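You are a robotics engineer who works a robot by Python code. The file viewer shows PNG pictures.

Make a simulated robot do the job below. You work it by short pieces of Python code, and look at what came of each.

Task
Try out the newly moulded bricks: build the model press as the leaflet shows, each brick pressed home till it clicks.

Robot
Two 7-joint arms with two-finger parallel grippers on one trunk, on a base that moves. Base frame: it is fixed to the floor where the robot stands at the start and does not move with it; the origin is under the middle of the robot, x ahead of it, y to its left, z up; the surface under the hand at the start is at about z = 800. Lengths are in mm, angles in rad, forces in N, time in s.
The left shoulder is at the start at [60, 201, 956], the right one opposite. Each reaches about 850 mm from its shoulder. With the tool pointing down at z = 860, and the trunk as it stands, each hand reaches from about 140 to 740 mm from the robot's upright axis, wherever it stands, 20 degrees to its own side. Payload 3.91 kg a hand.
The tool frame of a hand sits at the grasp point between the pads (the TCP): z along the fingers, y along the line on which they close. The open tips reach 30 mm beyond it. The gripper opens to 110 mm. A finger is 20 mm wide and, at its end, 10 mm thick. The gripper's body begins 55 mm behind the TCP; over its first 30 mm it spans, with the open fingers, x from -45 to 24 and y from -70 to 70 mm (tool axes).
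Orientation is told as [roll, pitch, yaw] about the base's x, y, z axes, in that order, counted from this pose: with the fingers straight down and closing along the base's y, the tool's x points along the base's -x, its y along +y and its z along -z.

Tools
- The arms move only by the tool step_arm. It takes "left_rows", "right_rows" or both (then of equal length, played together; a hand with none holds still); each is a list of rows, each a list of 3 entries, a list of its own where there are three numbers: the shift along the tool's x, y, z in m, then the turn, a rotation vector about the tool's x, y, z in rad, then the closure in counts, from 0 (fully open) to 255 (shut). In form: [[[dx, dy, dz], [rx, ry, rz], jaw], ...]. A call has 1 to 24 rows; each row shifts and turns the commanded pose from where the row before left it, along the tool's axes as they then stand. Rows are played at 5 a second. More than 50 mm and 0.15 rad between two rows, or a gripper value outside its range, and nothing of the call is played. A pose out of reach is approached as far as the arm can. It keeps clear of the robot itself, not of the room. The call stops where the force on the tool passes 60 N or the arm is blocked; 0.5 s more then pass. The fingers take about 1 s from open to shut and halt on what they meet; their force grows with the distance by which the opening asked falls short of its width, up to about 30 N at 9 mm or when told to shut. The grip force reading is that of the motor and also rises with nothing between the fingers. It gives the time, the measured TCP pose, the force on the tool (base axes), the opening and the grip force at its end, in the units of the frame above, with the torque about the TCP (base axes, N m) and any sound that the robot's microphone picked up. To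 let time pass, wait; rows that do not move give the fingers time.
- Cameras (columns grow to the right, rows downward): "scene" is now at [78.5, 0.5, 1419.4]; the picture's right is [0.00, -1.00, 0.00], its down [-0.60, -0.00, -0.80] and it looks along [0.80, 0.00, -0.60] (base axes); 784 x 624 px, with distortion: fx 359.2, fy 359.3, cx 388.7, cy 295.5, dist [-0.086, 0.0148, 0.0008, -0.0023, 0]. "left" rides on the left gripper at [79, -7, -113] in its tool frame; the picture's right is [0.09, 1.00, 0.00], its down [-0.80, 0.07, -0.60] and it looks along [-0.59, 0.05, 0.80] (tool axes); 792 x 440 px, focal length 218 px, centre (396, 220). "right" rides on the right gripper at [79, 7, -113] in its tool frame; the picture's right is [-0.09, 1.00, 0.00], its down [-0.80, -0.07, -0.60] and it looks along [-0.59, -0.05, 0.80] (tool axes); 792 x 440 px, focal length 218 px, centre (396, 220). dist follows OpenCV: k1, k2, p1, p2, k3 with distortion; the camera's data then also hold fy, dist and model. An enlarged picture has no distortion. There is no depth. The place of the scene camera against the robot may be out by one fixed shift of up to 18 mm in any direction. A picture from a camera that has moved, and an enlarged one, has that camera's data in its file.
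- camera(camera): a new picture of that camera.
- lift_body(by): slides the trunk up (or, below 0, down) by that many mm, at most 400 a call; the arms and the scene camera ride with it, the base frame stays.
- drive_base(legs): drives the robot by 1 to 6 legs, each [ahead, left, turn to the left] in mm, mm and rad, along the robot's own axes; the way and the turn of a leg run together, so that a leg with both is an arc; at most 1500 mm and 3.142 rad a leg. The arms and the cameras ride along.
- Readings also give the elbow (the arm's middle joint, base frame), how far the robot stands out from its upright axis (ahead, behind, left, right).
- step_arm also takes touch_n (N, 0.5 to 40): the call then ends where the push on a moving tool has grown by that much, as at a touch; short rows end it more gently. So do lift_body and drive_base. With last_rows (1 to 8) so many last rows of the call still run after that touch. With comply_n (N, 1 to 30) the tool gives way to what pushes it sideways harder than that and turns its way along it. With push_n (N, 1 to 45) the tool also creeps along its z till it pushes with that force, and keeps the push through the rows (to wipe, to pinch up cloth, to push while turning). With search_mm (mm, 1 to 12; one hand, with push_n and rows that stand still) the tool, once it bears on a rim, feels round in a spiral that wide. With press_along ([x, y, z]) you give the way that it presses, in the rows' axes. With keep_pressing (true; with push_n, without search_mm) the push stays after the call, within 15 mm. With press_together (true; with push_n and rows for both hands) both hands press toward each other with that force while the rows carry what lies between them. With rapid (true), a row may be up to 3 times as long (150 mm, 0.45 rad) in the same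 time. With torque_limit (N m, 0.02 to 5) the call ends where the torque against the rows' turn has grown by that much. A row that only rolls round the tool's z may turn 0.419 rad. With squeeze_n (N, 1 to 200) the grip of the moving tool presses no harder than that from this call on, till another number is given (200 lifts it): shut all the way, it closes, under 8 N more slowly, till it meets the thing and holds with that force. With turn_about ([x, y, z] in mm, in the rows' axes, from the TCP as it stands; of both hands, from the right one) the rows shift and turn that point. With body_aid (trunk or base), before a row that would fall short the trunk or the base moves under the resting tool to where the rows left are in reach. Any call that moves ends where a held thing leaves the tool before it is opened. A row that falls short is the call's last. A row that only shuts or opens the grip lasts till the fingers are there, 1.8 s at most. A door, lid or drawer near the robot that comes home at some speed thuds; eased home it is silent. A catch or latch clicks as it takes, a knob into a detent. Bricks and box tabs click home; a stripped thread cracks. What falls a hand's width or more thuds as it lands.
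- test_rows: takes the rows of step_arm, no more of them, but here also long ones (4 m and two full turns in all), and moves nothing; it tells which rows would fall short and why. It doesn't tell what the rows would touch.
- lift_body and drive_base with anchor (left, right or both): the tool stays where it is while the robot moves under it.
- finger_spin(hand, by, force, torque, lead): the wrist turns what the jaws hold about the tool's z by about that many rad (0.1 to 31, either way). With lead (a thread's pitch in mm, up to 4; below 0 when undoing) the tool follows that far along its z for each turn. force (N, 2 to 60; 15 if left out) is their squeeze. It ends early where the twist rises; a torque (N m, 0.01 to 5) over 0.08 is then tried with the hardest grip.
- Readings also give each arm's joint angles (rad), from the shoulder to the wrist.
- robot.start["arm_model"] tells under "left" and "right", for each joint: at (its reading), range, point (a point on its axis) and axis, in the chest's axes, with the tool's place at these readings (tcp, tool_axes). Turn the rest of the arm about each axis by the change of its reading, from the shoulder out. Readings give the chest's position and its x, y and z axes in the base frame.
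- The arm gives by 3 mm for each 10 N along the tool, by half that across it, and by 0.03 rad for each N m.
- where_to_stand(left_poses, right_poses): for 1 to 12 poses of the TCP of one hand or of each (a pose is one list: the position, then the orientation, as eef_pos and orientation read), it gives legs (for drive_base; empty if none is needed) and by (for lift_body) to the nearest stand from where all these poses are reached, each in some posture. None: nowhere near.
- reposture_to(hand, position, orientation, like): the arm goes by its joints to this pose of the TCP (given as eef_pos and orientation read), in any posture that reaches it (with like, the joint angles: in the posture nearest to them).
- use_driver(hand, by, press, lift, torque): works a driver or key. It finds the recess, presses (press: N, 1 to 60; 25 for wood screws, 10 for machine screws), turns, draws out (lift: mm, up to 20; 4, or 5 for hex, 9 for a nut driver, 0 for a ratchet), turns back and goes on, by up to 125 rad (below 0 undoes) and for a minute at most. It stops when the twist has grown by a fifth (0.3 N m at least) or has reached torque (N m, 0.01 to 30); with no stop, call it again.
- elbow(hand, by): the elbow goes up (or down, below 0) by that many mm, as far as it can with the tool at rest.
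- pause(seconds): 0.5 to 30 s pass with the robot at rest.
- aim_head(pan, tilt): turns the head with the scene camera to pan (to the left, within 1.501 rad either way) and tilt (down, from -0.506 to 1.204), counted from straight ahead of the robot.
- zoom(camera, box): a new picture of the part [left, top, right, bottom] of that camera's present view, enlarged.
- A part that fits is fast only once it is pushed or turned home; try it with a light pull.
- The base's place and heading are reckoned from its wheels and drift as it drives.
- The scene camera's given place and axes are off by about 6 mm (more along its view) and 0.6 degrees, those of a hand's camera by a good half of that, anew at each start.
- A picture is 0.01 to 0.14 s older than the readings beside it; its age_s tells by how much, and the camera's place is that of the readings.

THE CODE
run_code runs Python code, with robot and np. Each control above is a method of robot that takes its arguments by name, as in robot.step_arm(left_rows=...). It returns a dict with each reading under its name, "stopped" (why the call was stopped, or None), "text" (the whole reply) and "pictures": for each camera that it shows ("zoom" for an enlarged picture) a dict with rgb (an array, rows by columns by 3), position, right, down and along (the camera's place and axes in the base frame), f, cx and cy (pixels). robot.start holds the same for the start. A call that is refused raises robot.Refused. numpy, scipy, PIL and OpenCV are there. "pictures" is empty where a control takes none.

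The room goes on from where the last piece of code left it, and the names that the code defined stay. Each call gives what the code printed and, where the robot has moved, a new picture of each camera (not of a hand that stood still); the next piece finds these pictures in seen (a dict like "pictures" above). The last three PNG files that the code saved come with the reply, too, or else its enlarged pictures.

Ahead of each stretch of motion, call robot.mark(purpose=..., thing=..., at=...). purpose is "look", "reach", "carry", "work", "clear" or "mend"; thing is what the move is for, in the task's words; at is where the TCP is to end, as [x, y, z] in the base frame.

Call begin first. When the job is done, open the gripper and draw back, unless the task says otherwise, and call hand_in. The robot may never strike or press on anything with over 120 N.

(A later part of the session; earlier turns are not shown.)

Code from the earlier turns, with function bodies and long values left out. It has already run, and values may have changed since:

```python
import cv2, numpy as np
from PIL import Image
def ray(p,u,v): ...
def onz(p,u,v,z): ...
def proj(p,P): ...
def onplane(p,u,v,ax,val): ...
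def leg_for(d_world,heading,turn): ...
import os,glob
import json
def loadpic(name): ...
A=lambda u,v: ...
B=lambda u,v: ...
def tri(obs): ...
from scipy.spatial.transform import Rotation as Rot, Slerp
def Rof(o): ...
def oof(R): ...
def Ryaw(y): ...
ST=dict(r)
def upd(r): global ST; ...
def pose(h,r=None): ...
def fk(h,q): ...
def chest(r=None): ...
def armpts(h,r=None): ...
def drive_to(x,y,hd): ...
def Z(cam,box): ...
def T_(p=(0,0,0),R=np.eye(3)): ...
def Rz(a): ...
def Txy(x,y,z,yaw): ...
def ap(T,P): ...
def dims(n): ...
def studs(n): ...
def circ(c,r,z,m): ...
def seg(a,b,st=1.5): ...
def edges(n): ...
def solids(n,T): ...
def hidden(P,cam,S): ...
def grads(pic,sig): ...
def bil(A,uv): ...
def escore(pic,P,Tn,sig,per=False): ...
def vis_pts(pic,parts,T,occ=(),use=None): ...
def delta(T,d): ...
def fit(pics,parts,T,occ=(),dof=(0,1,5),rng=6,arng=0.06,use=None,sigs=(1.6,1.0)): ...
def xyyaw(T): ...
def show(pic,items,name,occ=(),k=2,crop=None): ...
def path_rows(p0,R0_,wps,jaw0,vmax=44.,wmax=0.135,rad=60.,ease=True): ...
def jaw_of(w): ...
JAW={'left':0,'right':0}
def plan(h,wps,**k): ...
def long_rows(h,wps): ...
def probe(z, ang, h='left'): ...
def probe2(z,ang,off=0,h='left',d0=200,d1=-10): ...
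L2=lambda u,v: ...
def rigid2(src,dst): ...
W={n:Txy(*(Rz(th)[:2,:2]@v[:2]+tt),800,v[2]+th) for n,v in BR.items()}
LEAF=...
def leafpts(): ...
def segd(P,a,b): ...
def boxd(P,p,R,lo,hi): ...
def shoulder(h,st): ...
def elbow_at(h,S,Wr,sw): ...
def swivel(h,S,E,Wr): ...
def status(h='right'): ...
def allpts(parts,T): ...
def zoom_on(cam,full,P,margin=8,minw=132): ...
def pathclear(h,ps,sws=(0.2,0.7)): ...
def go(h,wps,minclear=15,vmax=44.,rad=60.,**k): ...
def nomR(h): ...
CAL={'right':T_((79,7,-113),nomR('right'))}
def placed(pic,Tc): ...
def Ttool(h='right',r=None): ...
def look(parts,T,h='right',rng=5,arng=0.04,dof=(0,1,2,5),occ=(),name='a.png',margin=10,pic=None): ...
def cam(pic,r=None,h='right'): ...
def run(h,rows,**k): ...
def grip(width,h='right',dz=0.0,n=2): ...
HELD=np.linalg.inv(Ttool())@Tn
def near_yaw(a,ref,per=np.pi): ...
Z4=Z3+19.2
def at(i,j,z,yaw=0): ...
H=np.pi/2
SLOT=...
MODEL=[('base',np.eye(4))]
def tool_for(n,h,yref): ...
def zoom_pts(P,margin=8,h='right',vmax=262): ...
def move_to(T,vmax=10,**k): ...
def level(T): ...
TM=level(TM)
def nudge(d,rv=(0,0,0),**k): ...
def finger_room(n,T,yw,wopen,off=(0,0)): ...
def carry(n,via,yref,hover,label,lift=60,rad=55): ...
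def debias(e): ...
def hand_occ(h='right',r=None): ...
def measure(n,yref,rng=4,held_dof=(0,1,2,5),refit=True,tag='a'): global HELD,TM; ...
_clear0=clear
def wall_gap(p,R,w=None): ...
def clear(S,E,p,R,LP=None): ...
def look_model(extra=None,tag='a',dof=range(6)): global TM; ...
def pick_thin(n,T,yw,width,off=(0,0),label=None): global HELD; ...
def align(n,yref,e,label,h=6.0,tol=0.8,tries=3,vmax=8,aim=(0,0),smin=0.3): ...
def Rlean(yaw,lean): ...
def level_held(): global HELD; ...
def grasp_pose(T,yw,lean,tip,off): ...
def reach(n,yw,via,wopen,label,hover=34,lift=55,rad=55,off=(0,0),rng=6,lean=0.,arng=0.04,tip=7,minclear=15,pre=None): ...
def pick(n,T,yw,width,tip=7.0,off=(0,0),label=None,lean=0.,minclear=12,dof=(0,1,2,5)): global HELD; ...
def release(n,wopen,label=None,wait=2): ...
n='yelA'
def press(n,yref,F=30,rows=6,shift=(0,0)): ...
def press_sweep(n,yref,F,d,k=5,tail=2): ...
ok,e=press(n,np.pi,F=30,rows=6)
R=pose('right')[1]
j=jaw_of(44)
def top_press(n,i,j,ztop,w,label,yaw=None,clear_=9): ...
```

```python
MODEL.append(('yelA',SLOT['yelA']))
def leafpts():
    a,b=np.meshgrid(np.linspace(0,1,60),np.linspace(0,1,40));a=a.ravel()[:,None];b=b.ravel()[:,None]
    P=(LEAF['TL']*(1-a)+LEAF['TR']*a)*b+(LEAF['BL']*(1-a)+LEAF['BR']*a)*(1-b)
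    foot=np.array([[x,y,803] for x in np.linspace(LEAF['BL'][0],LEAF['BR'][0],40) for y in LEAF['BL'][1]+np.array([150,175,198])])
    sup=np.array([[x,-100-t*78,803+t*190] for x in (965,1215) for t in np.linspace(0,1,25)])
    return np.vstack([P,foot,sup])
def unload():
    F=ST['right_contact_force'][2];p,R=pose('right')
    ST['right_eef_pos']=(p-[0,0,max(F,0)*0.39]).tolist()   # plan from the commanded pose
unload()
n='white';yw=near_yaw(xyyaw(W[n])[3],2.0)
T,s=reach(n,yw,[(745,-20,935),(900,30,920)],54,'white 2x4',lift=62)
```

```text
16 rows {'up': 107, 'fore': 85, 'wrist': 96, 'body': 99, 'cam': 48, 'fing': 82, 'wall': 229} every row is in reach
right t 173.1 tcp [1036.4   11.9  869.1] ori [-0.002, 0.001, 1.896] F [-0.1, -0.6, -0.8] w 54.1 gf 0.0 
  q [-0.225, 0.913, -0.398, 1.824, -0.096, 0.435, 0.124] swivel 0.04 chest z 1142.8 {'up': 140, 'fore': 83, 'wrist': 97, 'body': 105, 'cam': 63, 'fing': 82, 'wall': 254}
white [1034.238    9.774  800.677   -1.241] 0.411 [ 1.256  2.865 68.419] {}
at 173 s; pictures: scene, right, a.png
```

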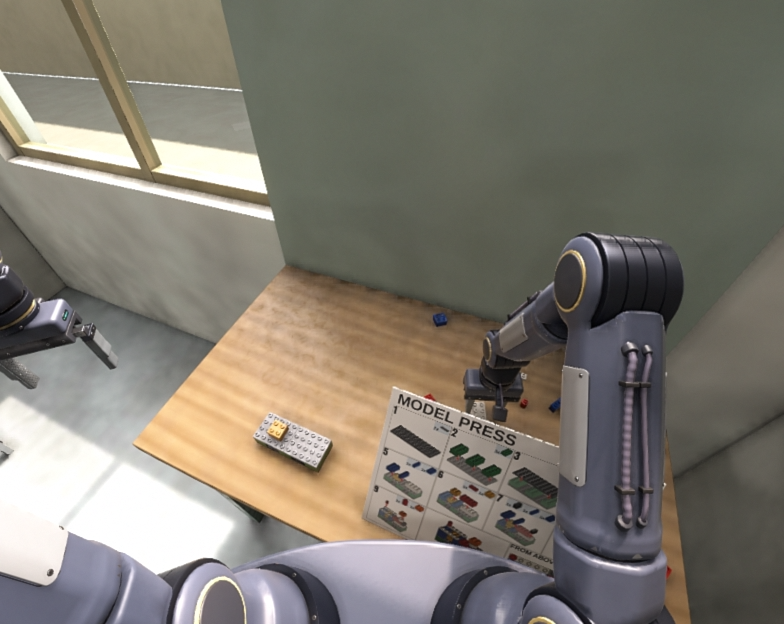

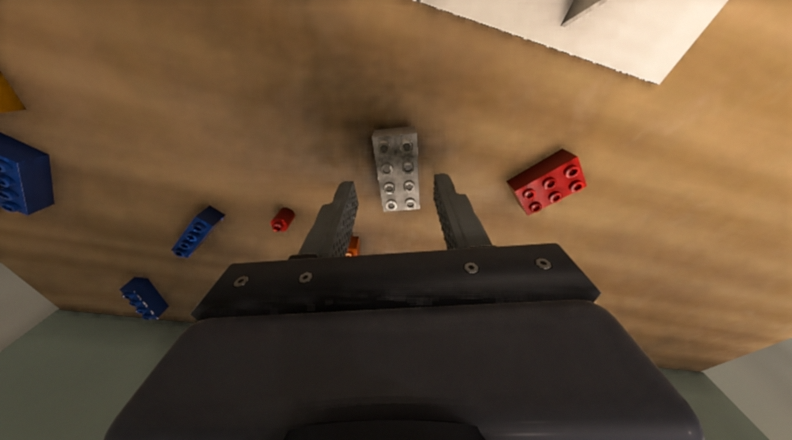

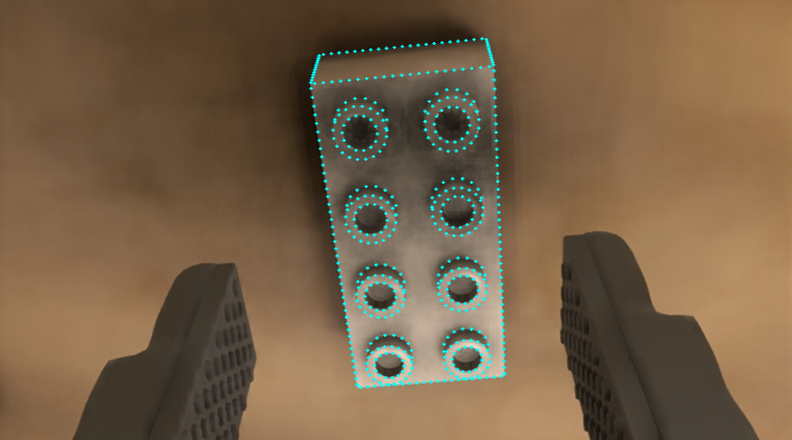

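```python
yw=near_yaw(xyyaw(T)[3],2.0)
pick(n,T,yw,32,tip=8,label='white 2x4')
e,s=carry(n,[(880,30,925),(735,-20,935)],np.pi,16,'white 2x4',lift=72)
```

```text
4 rows {'up': 96, 'fore': 76, 'wrist': 96, 'body': 91, 'cam': 65, 'fing': 71, 'wall': 254} every row is in reach
before grip [ 0.057 -0.444 39.083] planned [ 0.  0. 38.] 0.387 F [-0.3, 0.9, 0.2]
held [-0.76  -0.077 38.835] 0.359 w 30.8 gf 29.9
16 rows {'up': 104, 'fore': 73, 'wrist': 96, 'body': 99, 'cam': 45, 'fing': 75, 'wall': 226} every row is in reach
right t 179.0 tcp [ 724.7 -207.5  886.1] ori [-0.005, 0.007, 3.137] F [0.0, 0.5, 0.0] w 30.8 gf 29.8 
  q [-0.853, 1.239, -0.058, 1.484, -0.293, 0.703, -0.099] swivel 0.18 chest z 1144.4 {'up': 164, 'fore': 103, 'wrist': 108, 'body': 123, 'cam': 51, 'fing': 142, 'wall': 454}
model [ 676.825 -206.923  801.343   -0.008] 0.404 held [-0.603 -0.023 38.702] 0.482 | off seat [-0.45  0.   14.05] [ 0.005 -0.005  0.   ]
at 179 s; pictures: scene, right, b.png, a.png
```

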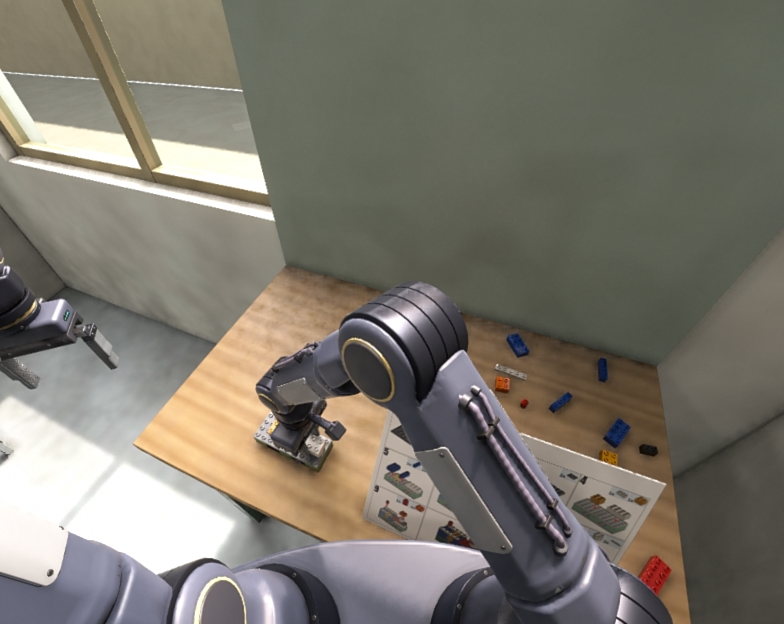

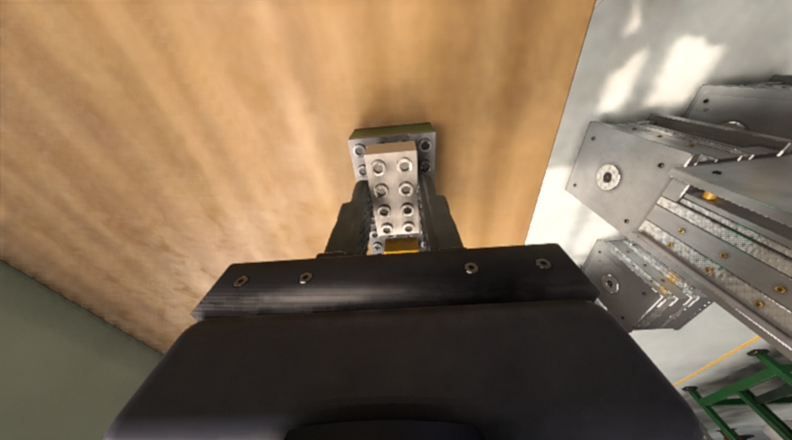

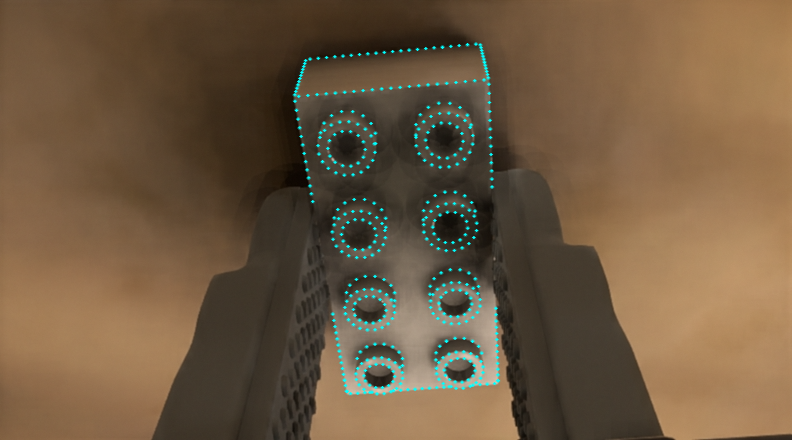

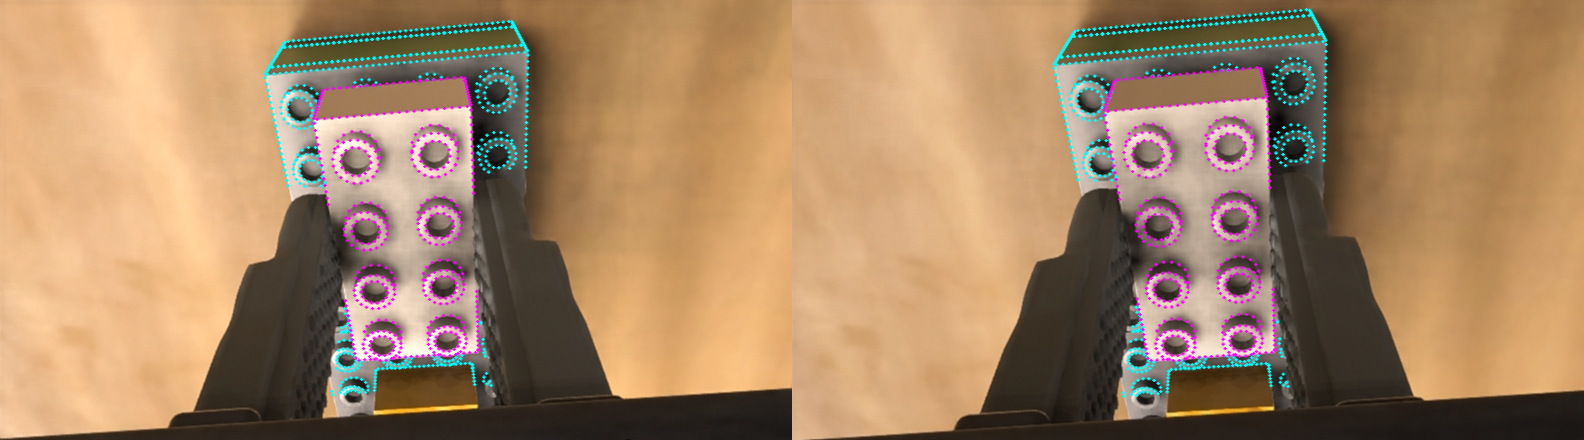

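```python
e=align(n,np.pi,e,'white 2x4',tol=0.55,aim=(0.3,0),h=5.5)
ok,e=press(n,np.pi,F=34);print(ok)
```

```text
model [ 677.004 -207.281  800.794   -0.01 ] 0.424 held [-0.603 -0.023 38.702] 0 | off seat [0.76 0.75 4.4 ] [ 0.002  0.003 -0.001]
model [ 676.83  -207.355  800.183   -0.01 ] 0.425 held [-0.603 -0.023 38.702] 0 | off seat [ 0.43 -0.87  6.42] [ 0.002  0.003 -0.001]
model [ 675.764 -206.952  799.501   -0.01 ] 0.426 held [-0.603 -0.023 38.702] 0 | off seat [-0.   -0.37  5.6 ] [ 0.002  0.003 -0.   ]
>> ['heard: click']
F [8.2, -0.8, 34.9] M [-0.09, -0.22, 0.01] t 182.5
model [ 676.011 -207.623  799.978   -0.01 ] 0.449 held [-0.684 -0.082 38.697] 0.492 | off seat [-0.03 -0.03 -0.07] [0.002 0.003 0.002]
True
at 183 s; pictures: scene, right, a.png
```

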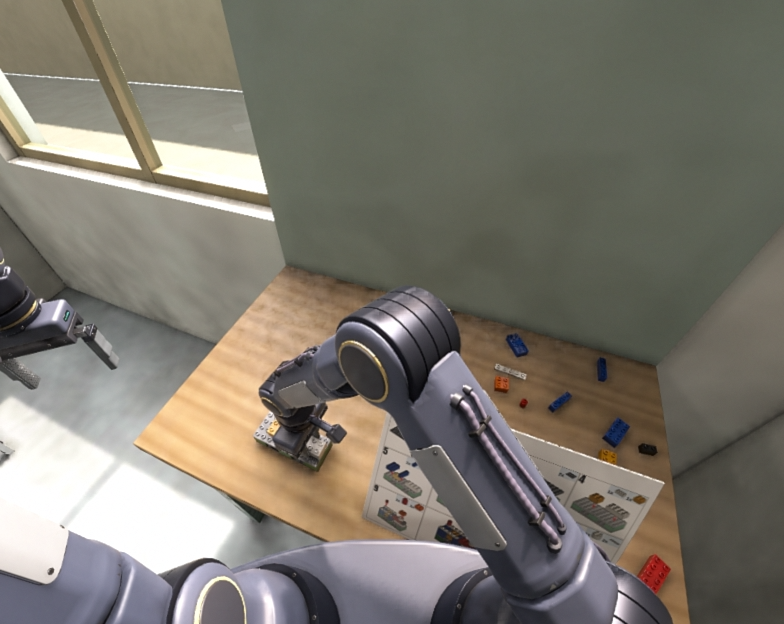

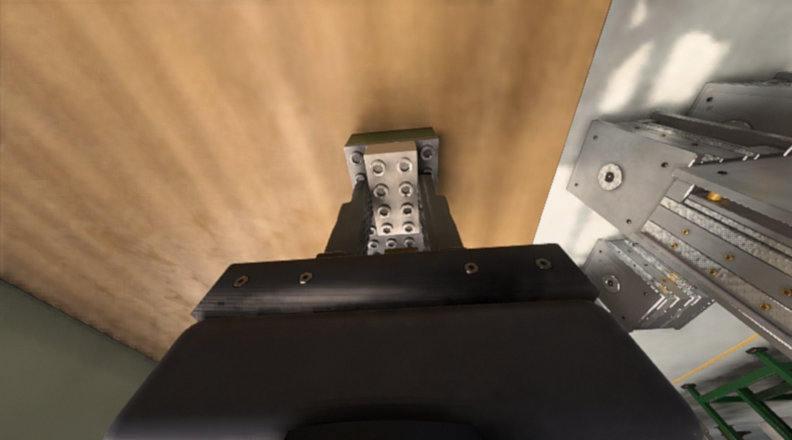

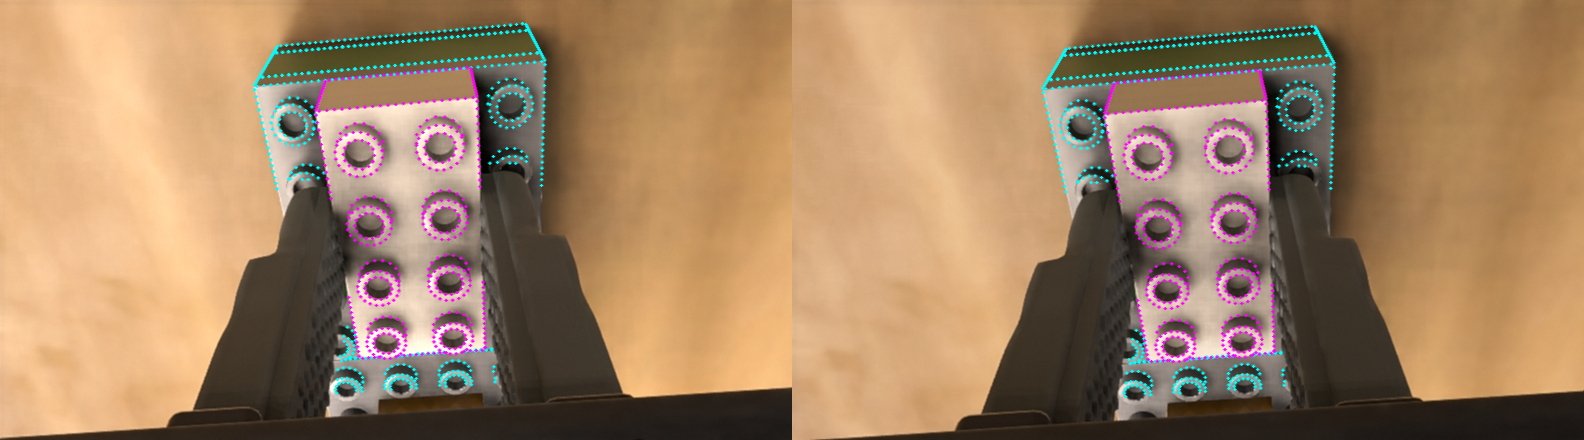

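```python
S=armpts('right')[0][1];print(S)
for n_,opts in (('b24A',[(0.652,0,(0,-6)),(0.652,0.2,(0,-6)),(0.652,0.15,(2,-8)),(0.652,0.1,(3,-10)),(0.652,0.0,(3,-12))]),('b14B',[(np.pi+0.05,0,(0,13)),(0.05,0,(0,-13))])):
    for yw,le,off in opts:
        g,Rg=grasp_pose(level(W[n_]),yw,le,7,off);E=elbow_at('right',S,g-205*Rg[:,2],0.25)
        print(n_,yw,le,off,g.round(),{k:round(v) for k,v in _clear0(S,E,g,Rg).items() if k in('up','fore')},round(wall_gap(g,Rg,64+2*abs(off[1])+10),1),finger_room(n_,W[n_],yw,64+2*abs(off[1])+10,off))
```

```text
[1179.721 -358.391 1145.014]
b24A 0.652 0 (0, -6) [1094.  246.  837.] {'up': 41, 'fore': 109} 5.9 {}
b24A 0.652 0.2 (0, -6) [1090.  243.  838.] {'up': 57, 'fore': 125} 15.5 {}
b24A 0.652 0.15 (2, -8) [1090.  241.  838.] {'up': 56, 'fore': 124} 15.8 {'w15A': np.float64(18.7)}
b24A 0.652 0.1 (3, -10) [1092.  240.  838.] {'up': 54, 'fore': 123} 15.6 {'w15A': np.float64(15.0)}
b24A 0.652 0.0 (3, -12) [1095.  240.  837.] {'up': 47, 'fore': 116} 12.5 {'w15A': np.float64(12.0)}
b14B 3.191592653589793 0 (0, 13) [1314.  247.  837.] {'up': 33, 'fore': 91} 10.4 {}
b14B 0.05 0 (0, -13) [1314.  247.  837.] {'up': 33, 'fore': 91} 10.4 {}
at 183 s; pictures: none, as the robot has not moved
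```

```python
res=[]
for f in sorted(glob.glob('pics/*_right.json')):
    j=json.load(open(f));p=np.array(j['position'])
    if p[1]>180 and p[0]>1200: res.append((f,p.round(1)))
print(res)
def recal(pic):
    # given camera -> calibrated camera
    Tg=T_(pic['position'],np.stack([pic['right'],pic['down'],pic['along']],1));Tn=T_((79,7,-113),CAL['right'][:3,:3])
    return placed(pic,Tg@np.linalg.inv(Tn)@CAL['right'])
pa=recal(loadpic(res[0][0][5:-5]));pb=recal(loadpic(res[-1][0][5:-5]))
print([onz(pa,*uv,800).round(1) for uv in [(266,20),(261,130),(256,250)]])
print([onz(pb,*uv,800).round(1) for uv in [(205,72),(240,160),(275,250)]])
Image.fromarray(np.hstack([pa['rgb'][:270,180:420],pb['rgb'][:270,140:380]])).resize((1440,810),Image.LANCZOS).point(lambda v:int(255*(v/255)**0.7)).save('a.png')
```

```text
[('pics/218_right.json', array([1283.4,  258.7,  972.1])), ('pics/261_right.json', array([1474.5,  212.7,  976.6]))]
[array([1265.9,  330.7,  800. ]), array([1201.3,  328. ,  800. ]), array([1070.,  322.,  800.])]
[array([1459.7,  336. ,  800. ]), array([1400.2,  335.7,  800. ]), array([1298.8,  336.2,  800. ])]
at 183 s; pictures: a.png
```

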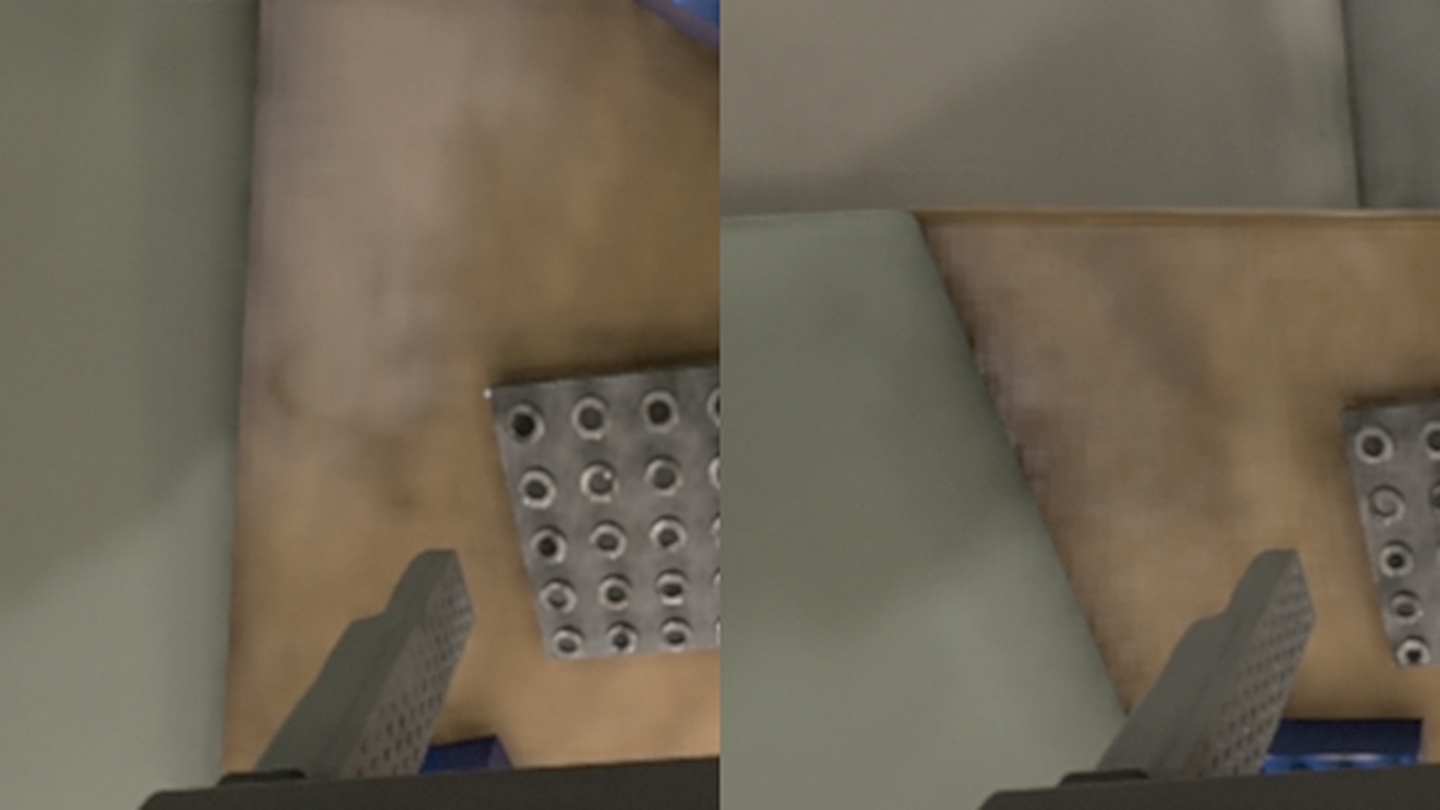

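```python
WALL=[318.,0.035]
release('white',46,'white 2x4')
n='b24A';yw=near_yaw(xyyaw(W[n])[3]+H,0.6);OFF=(1,-9)
T,s=reach(n,yw,[(735,-10,945),(900,110,930)],92,'first blue 2x4',lift=62,off=OFF,pre=(0,-24,0),minclear=15)
```

```text
released: w 46.3 F [-0.4, 0.1, 0.1] dz 0.2
22 rows {'up': 54, 'fore': 77, 'wrist': 100, 'body': 113, 'cam': 43, 'fing': 139, 'wall': 25} every row is in reach
right t 188.6 tcp [1093.3  231.5  868.3] ori [-0.002, 0.001, 0.654] F [0.5, 0.0, 0.2] w 91.6 gf 0.1 
  q [0.065, 1.258, -0.56, 0.822, 0.222, 1.037, 0.969] swivel -0.19 chest z 1143.7 {'up': 72, 'fore': 141, 'wrist': 317, 'body': 279, 'cam': 289, 'fing': 270, 'wall': 25}
b24A [1084.939  251.918  798.838   -0.904] 0.46 [-5.856 21.43  69.413] {'w15A': np.float64(18.5)}
at 189 s; pictures: scene, right, a.png
```

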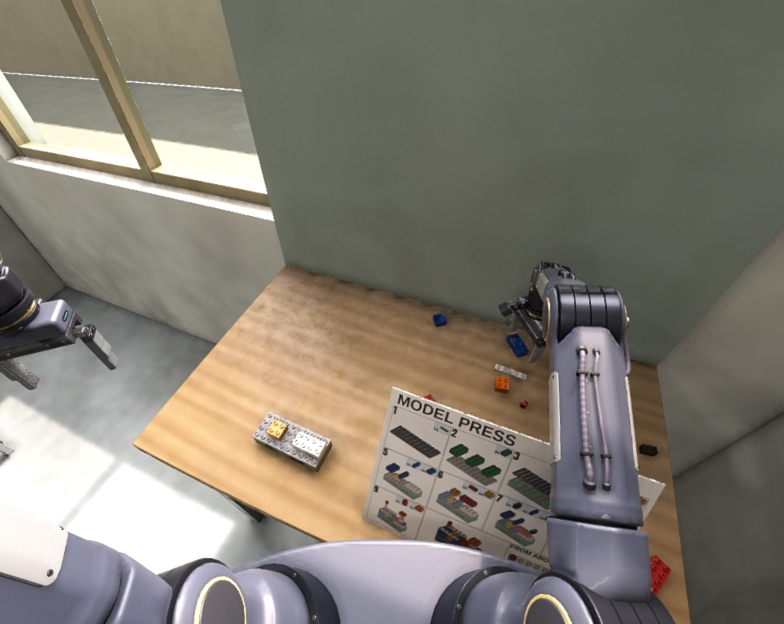

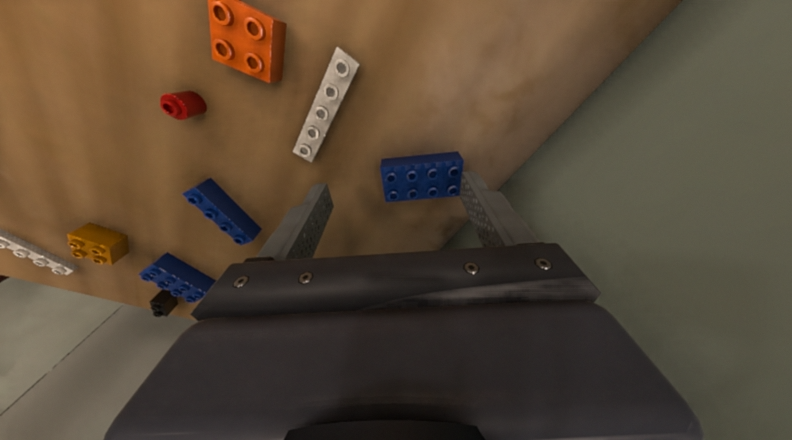

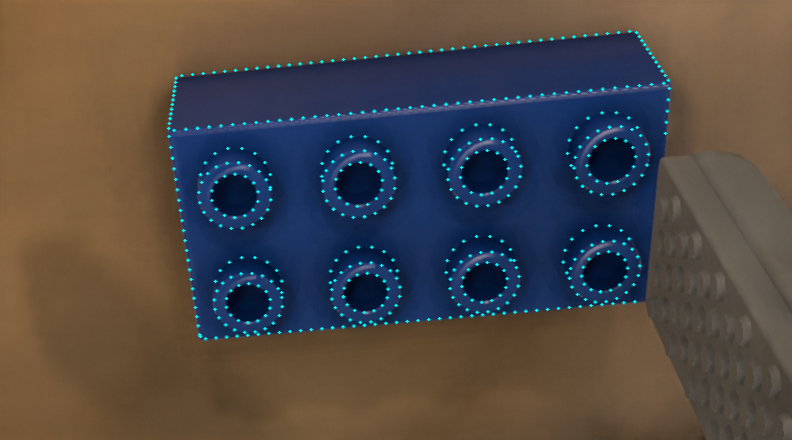

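```python
fc=cam(seen['right']);wp=np.array([onz(fc,*uv,T[2,3]) for uv in [(679,2),(590,94),(503,183)]]);print(wp.round(1),(318+0.035*(wp[:,0]-1000)).round(1))
for m in ('w15A','orange','redr','b14A'):
    Tm,sm,_=look(m,T_((-3,0,-1))@level(W[m]),rng=6,name=None);print(m,xyyaw(Tm),round(sm,3))
    if sm>0.38: W[m]=Tm
def pick(n,T,yw,width,tip=7.0,off=(0,0),label=None,lean=0.,minclear=12,dof=(0,1,2,5),side_first=False):
    global HELD
    tgt,Rg=grasp_pose(T,yw,lean,tip,off);e0=Rg.T@(T[:3,3]-tgt)
    robot.mark(purpose='reach',thing=label or n,at=tgt.round(1).tolist())
    wps=[(tgt,Rg,JAW['right'])]
    if side_first: wps.insert(0,((tgt[0],tgt[1],pose('right')[0][2]-7),Rg,JAW['right']))
    go('right',wps,vmax=14 if not side_first else 9,rad=6,minclear=minclear)
    T2,s,pic=look(n,T,rng=4,arng=0.02,name='a.png',dof=dof)
    e=ap(np.linalg.inv(Ttool()),T2[:3,3]);print('before grip',e,'planned',e0,round(s,3),'F',ST['right_contact_force'])
    assert s>0.33 and np.abs(e-e0)[:2].max()<4 and abs(e-e0)[2]<2.8 and np.abs(ST['right_contact_force']).max()<4,'check'
    Hd=np.linalg.inv(Ttool())@T2;Hd[1,3]=0
    grip(width)
    T3,s,pic=look(n,Ttool()@Hd,rng=3,arng=0.04,name='b.png',dof=dof);HELD=np.linalg.inv(Ttool())@T3
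    print('held',HELD[:3,3],round(s,3),'w',ST['right_width'],'gf',ST['right_grasp_force'])
    assert abs(ST['right_width']-width+1.5)<2.5,'width'
assert (wp[:,1]-(318+0.035*(wp[:,0]-1000))).min()>-4
yw=near_yaw(xyyaw(T)[3]+H,0.6)
pick(n,T,yw,64,off=OFF,label='first blue 2x4',side_first=True,minclear=10);status()
```

```text
[[ 917.5  316.7  798.8]
 [ 971.6  318.9  798.8]
 [1053.   321.5  798.8]] [315.1 317.  319.9]
w15A [1083.17   163.357  799.131   -0.044] 0.515
orange [1068.201  113.096  798.441   -1.391] 0.464
redr [1129.874   80.474  796.549    0.018] 0.459
b14A [1213.044  119.341  798.71    -2.181] 0.488
6 rows {'up': 30, 'fore': 100, 'wrist': 316, 'body': 279, 'cam': 283, 'fing': 273, 'wall': 12} every row is in reach
before grip [-1.034  6.665 38.19 ] planned [-1.  9. 37.] 0.456 F [0.4, 0.6, 0.4]
held [-0.337 -0.054 38.141] 0.423 w 62.5 gf 29.5
right t 191.3 tcp [1090.4  245.   838.5] ori [0.001, 0.001, 0.669] F [0.0, 0.6, -0.6] w 62.5 gf 29.5 
  q [0.115, 1.367, -0.548, 0.67, 0.223, 1.065, 0.974] swivel -0.2 chest z 1143.7 {'up': 47, 'fore': 113, 'wrist': 318, 'body': 281, 'cam': 285, 'fing': 281, 'wall': 12}
at 191 s; pictures: scene, right, a.png, b.png
```

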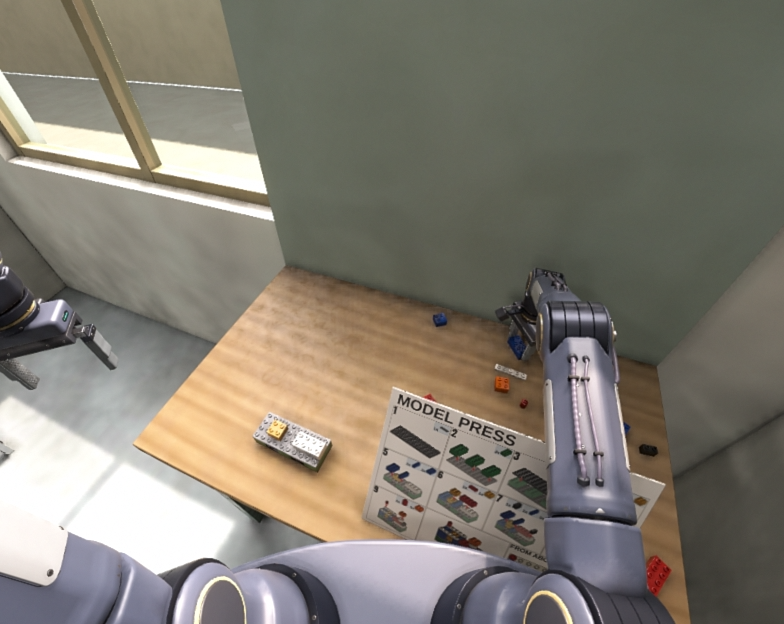

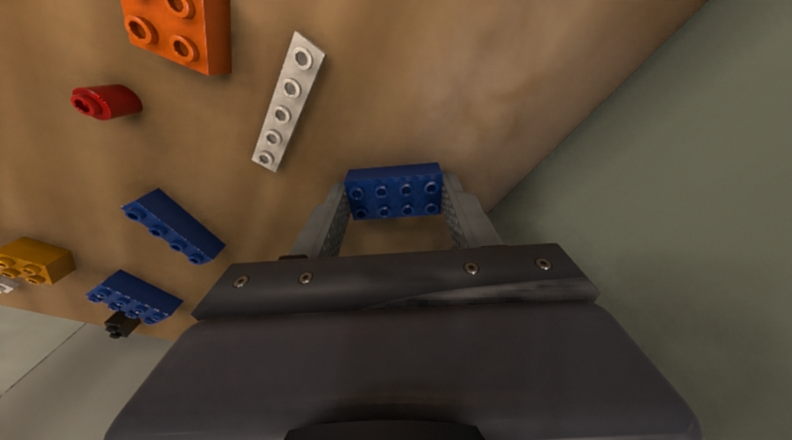

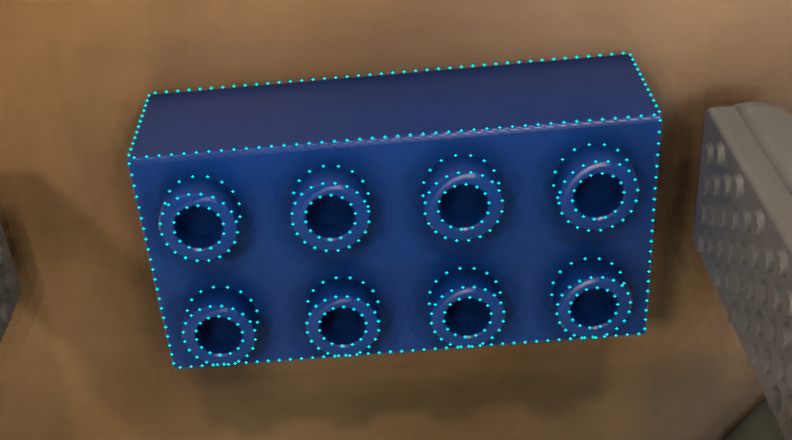

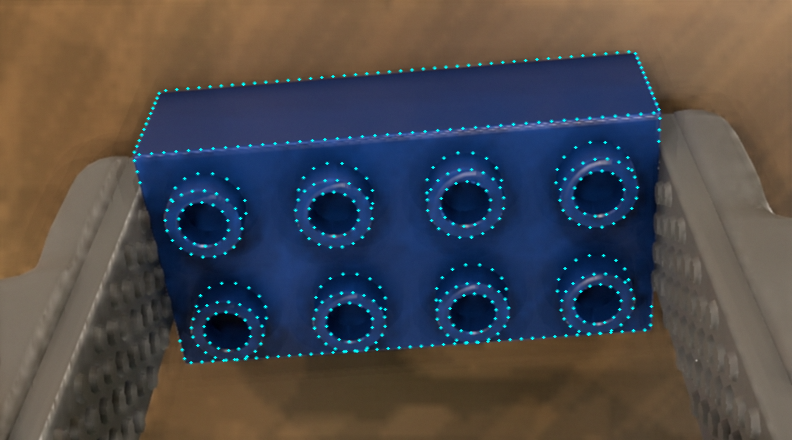

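```python
def carry(n,via,yref,hover,label,lift=60,rad=55,side=(0,0),away=(0,0),minclear=15,above=32):
    level_held();Tt=T_((side[0],side[1],0))@tool_for(n,hover,yref);p,R=pose('right');J=JAW['right']
    robot.mark(purpose='carry',thing=label,at=tool_for(n,3,yref)[:3,3].round(1).tolist())
    p1=p+[away[0],away[1],lift]
    wps=[(p1,R,J)];P=[p1]+[np.array(v,float) for v in via]+[Tt[:3,3]+[0,0,above]]
    S=np.concatenate([[0],np.cumsum(np.linalg.norm(np.diff(P,axis=0),axis=1))]);sl=Slerp([0,S[-1]],Rot.from_matrix([R,Tt[:3,:3]]))
    wps+=[(q,sl(s).as_matrix(),J) for q,s in zip(P[1:],S[1:])]+[(Tt[:3,3],Tt[:3,:3],J)]
    r=go('right',wps,rad=rad,minclear=minclear);status()
    assert not r['stopped']
    return measure(n,yref,held_dof=(0,1,2,5))
e,s=carry(n,[(900,110,925),(690,-30,940)],np.pi,17,'first blue 2x4',lift=65,away=(0,-25),side=(-9,0),minclear=10,above=36)
```

```text
23 rows {'up': 45, 'fore': 94, 'wrist': 142, 'body': 160, 'cam': 87, 'fing': 173, 'wall': 19} every row is in reach
right t 196.4 tcp [ 601.  -207.3  885.8] ori [-0.003, -0.002, 3.132] F [-0.7, 0.5, -1.0] w 62.5 gf 30.2 
  q [-0.89, 1.541, -0.019, 0.824, -0.23, 1.059, -0.147] swivel 0.2 chest z 1142.9 {'up': 145, 'fore': 136, 'wrist': 229, 'body': 245, 'cam': 174, 'fing': 266, 'wall': 452}
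model [ 675.717 -206.677  800.171   -0.009] 0.428 held [-0.479 -0.038 38.342] 0.52 | off seat [-11.27  -1.04  15.29] [ 0.003  0.003 -0.   ]
at 196 s; pictures: scene, right, a.png
```

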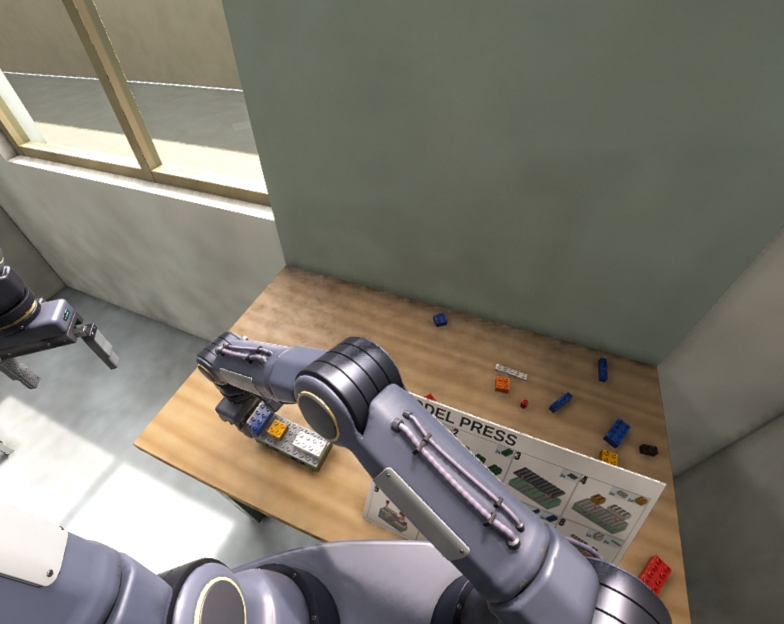

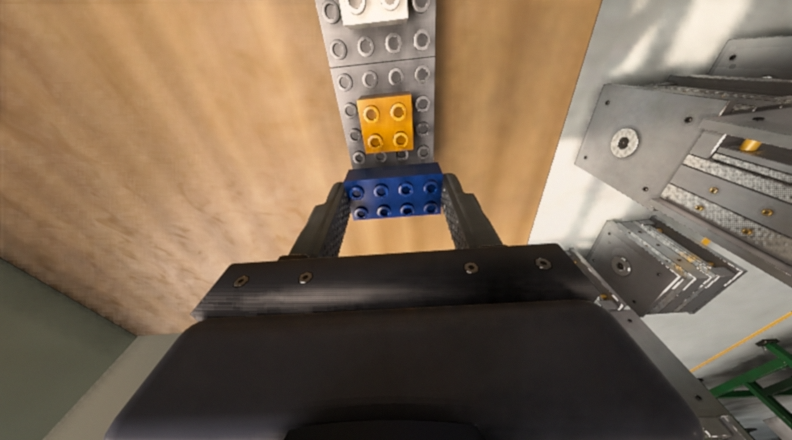

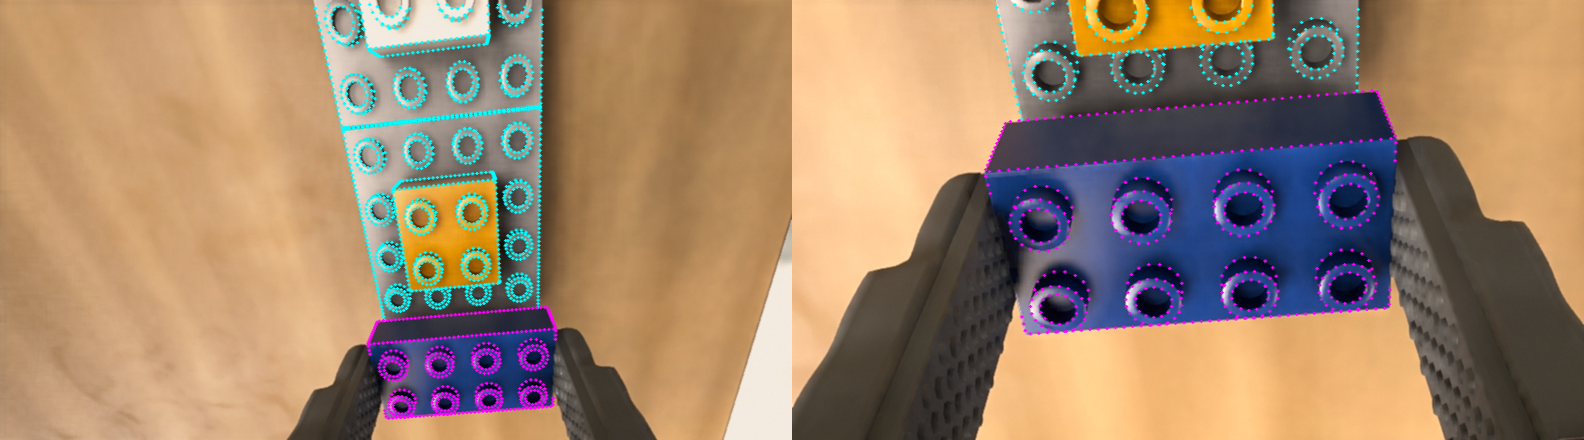

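```python
e=align(n,np.pi,e,'first blue 2x4',tol=0.55,aim=(-0.1,0),h=6.2,tries=4)
ok,e=press(n,np.pi,F=34);print(ok)
```

```text
model [ 675.956 -206.78   799.973   -0.008] 0.45 held [-0.479 -0.038 38.342] 0 | off seat [-0.61  1.04  6.69] [ 0.003  0.003 -0.002]
model [ 676.709 -206.861  799.61    -0.008] 0.453 held [-0.479 -0.038 38.342] 0 | off seat [-0.07  0.21  5.45] [ 0.003  0.003 -0.001]
>> ['heard: click']
F [7.3, -1.3, 34.3] M [-0.1, -0.25, 0.02] t 199.4
model [ 676.241 -206.588  801.223   -0.01 ] 0.453 held [-0.382 -0.054 38.091] 0.509 | off seat [-0.4  -0.   -0.41] [ 0.003  0.003 -0.001]
True
at 199 s; pictures: scene, right, a.png
```

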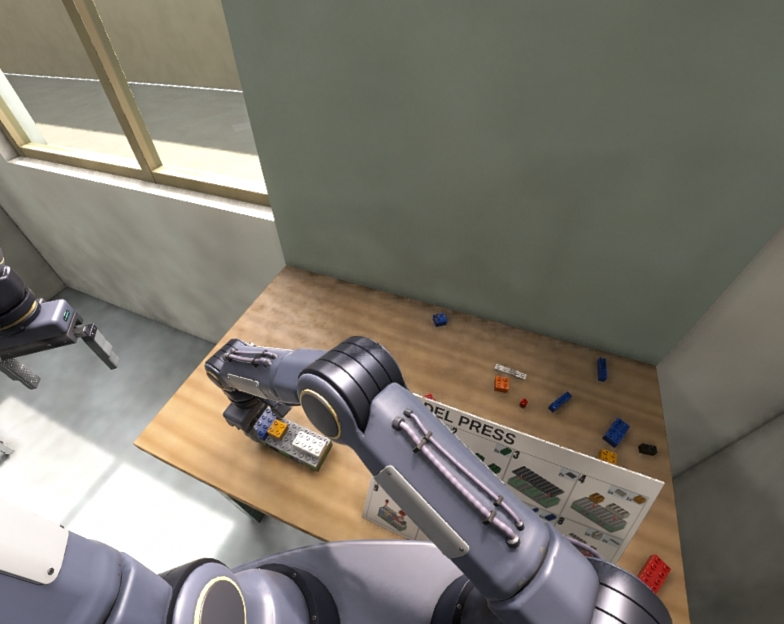

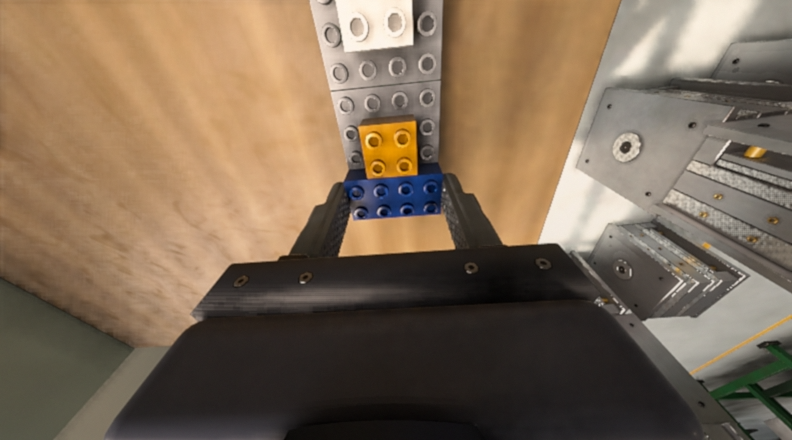

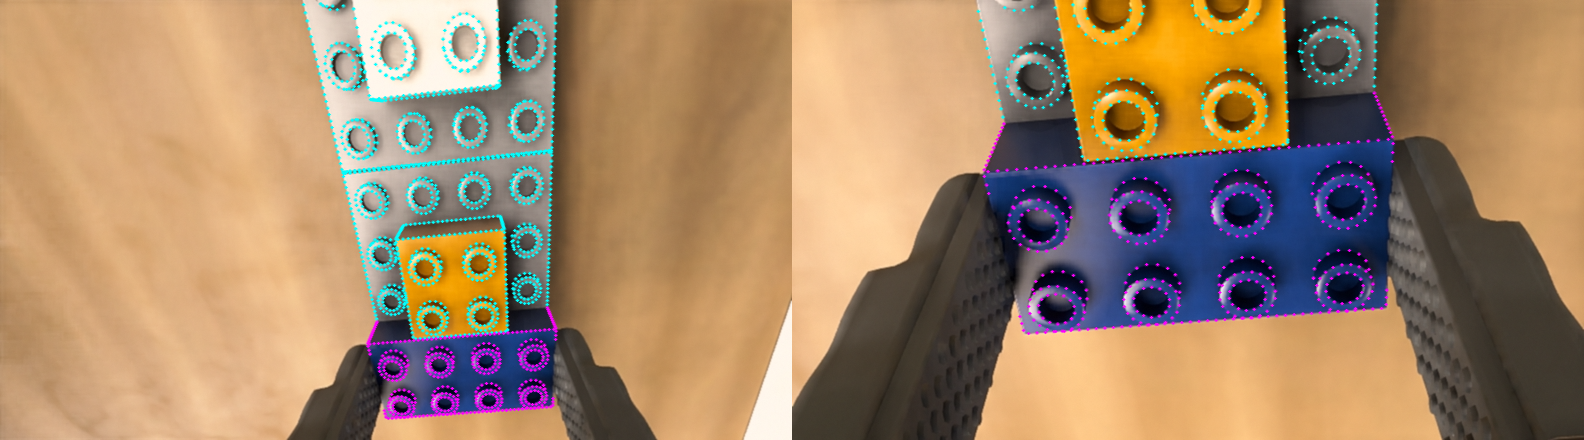

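```python
def model_solids(): return sum([solids(m,TM@Tp) for m,Tp in MODEL],[])
def measure(n,yref,rng=4,held_dof=(0,1,2,5),refit=True,tag='a'):
    global HELD,TM
    Th=Ttool()@HELD;oc=hand_occ();rng=max(rng,4)
    pz=zoom_pts(allpts(n,Th),margin=22);pw=zoom_pts(np.vstack([allpts(MODEL,TM),allpts(n,Th)]))
    oc2=oc+solids(n,Th);T0=level(TM);T0[2,3]=800.1
    T,s=fit(pw,MODEL,T0,occ=oc2,rng=rng,arng=0.0,dof=(0,1,2,5),sigs=(1.5,))
    if s<0.36:
        for dz in (-2.5,2.5,0):
            T2,s2=fit(pw,MODEL,T_((0,0,dz))@T0,occ=oc2,rng=7,arng=0.03 if dz==0 else 0,dof=(0,1,2,5),sigs=(1.5,))
            if s2>s:T,s=T2,s2
    T,s=fit([pw,pz],MODEL,T,occ=oc2,rng=0,dof=(0,1,2,5),sigs=(1.5,1.1))
    if s>0.3: TM=T
    sh=0
    if refit:
        Th,sh=fit(pz,n,Th,occ=oc+model_solids(),rng=0,dof=held_dof,sigs=(3,2,1.2));HELD=np.linalg.inv(Ttool())@Th
    show(pw,[(MODEL,T),(n,Th)],'t1.png',occ=oc,k=1);show(pz,[(MODEL,T),(n,Th)],'t2.png',occ=oc,k=1)
    Image.fromarray(np.hstack([np.array(Image.open('t1.png')),np.array(Image.open('t2.png'))])).save(tag+'.png');os.remove('t1.png');os.remove('t2.png')
    Tt=tool_for(n,0,yref);goal=Tt@HELD
    e=np.concatenate([Th[:3,3]-goal[:3,3],Rot.from_matrix(Th[:3,:3]@goal[:3,:3].T).as_rotvec()])
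    print('model',xyyaw(T),round(s,3),'held',HELD[:3,3],round(sh,3),'| off seat',e[:3].round(2),e[3:].round(4))
    return e,s
release('b24A',80,'first blue 2x4')
n='b14A';yw=near_yaw(xyyaw(W[n])[3]+H,np.pi)
T,s=reach(n,yw,[(740,-10,935),(1000,80,920)],84,'first blue 1x4',lift=55)
yw=near_yaw(xyyaw(T)[3]+H,np.pi);assert s>0.4
pick(n,T,yw,64,tip=6,label='first blue 1x4')
e,s=carry(n,[(1000,70,925),(715,-20,945)],np.pi,30,'first blue 1x4',lift=70,side=(3,0),above=25)
```

```text
released: w 79.5 F [0.9, 0.5, -0.7] dz -5.7
20 rows {'up': 102, 'fore': 93, 'wrist': 114, 'body': 96, 'cam': 79, 'fing': 116, 'wall': 142} every row is in reach
right t 205.5 tcp [1215.3  122.   874.8] ori [0.003, 0.0, 2.534] F [-0.3, 0.7, -0.2] w 83.5 gf 0.0 
  q [0.353, 0.852, -0.197, 1.473, -0.26, 0.682, -0.855] swivel 0.16 chest z 1143.1 {'up': 121, 'fore': 154, 'wrist': 207, 'body': 188, 'cam': 182, 'fing': 162, 'wall': 139}
b14A [1213.138  120.352  799.469   -2.18 ] 0.442 [-0.834  2.361 75.338] {}
5 rows {'up': 87, 'fore': 113, 'wrist': 206, 'body': 165, 'cam': 184, 'fing': 155, 'wall': 139} every row is in reach
before grip [ 1.84  -2.297 35.963] planned [ 0.  0. 36.] 0.408 F [-0.1, -0.5, 0.3]
held [ 1.178 -0.027 36.379] 0.389 w 62.4 gf 29.5
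20 rows {'up': 96, 'fore': 96, 'wrist': 110, 'body': 88, 'cam': 82, 'fing': 118, 'wall': 142} every row is in reach
right t 213.0 tcp [ 670.2 -207.2  899.3] ori [-0.001, -0.001, 3.13] F [-0.8, 0.2, -0.9] w 62.4 gf 29.9 
  q [-0.864, 1.321, -0.024, 1.244, -0.272, 0.859, -0.11] swivel 0.2 chest z 1142.7 {'up': 161, 'fore': 132, 'wrist': 162, 'body': 176, 'cam': 105, 'fing': 197, 'wall': 454}
model [ 673.792 -207.623  801.406   -0.01 ] 0.442 held [ 1.286 -0.095 36.301] 0.486 | off seat [ 5.66  0.46 29.59] [0.001 0.003 0.001]
at 213 s; pictures: scene, right, b.png, a.png
```

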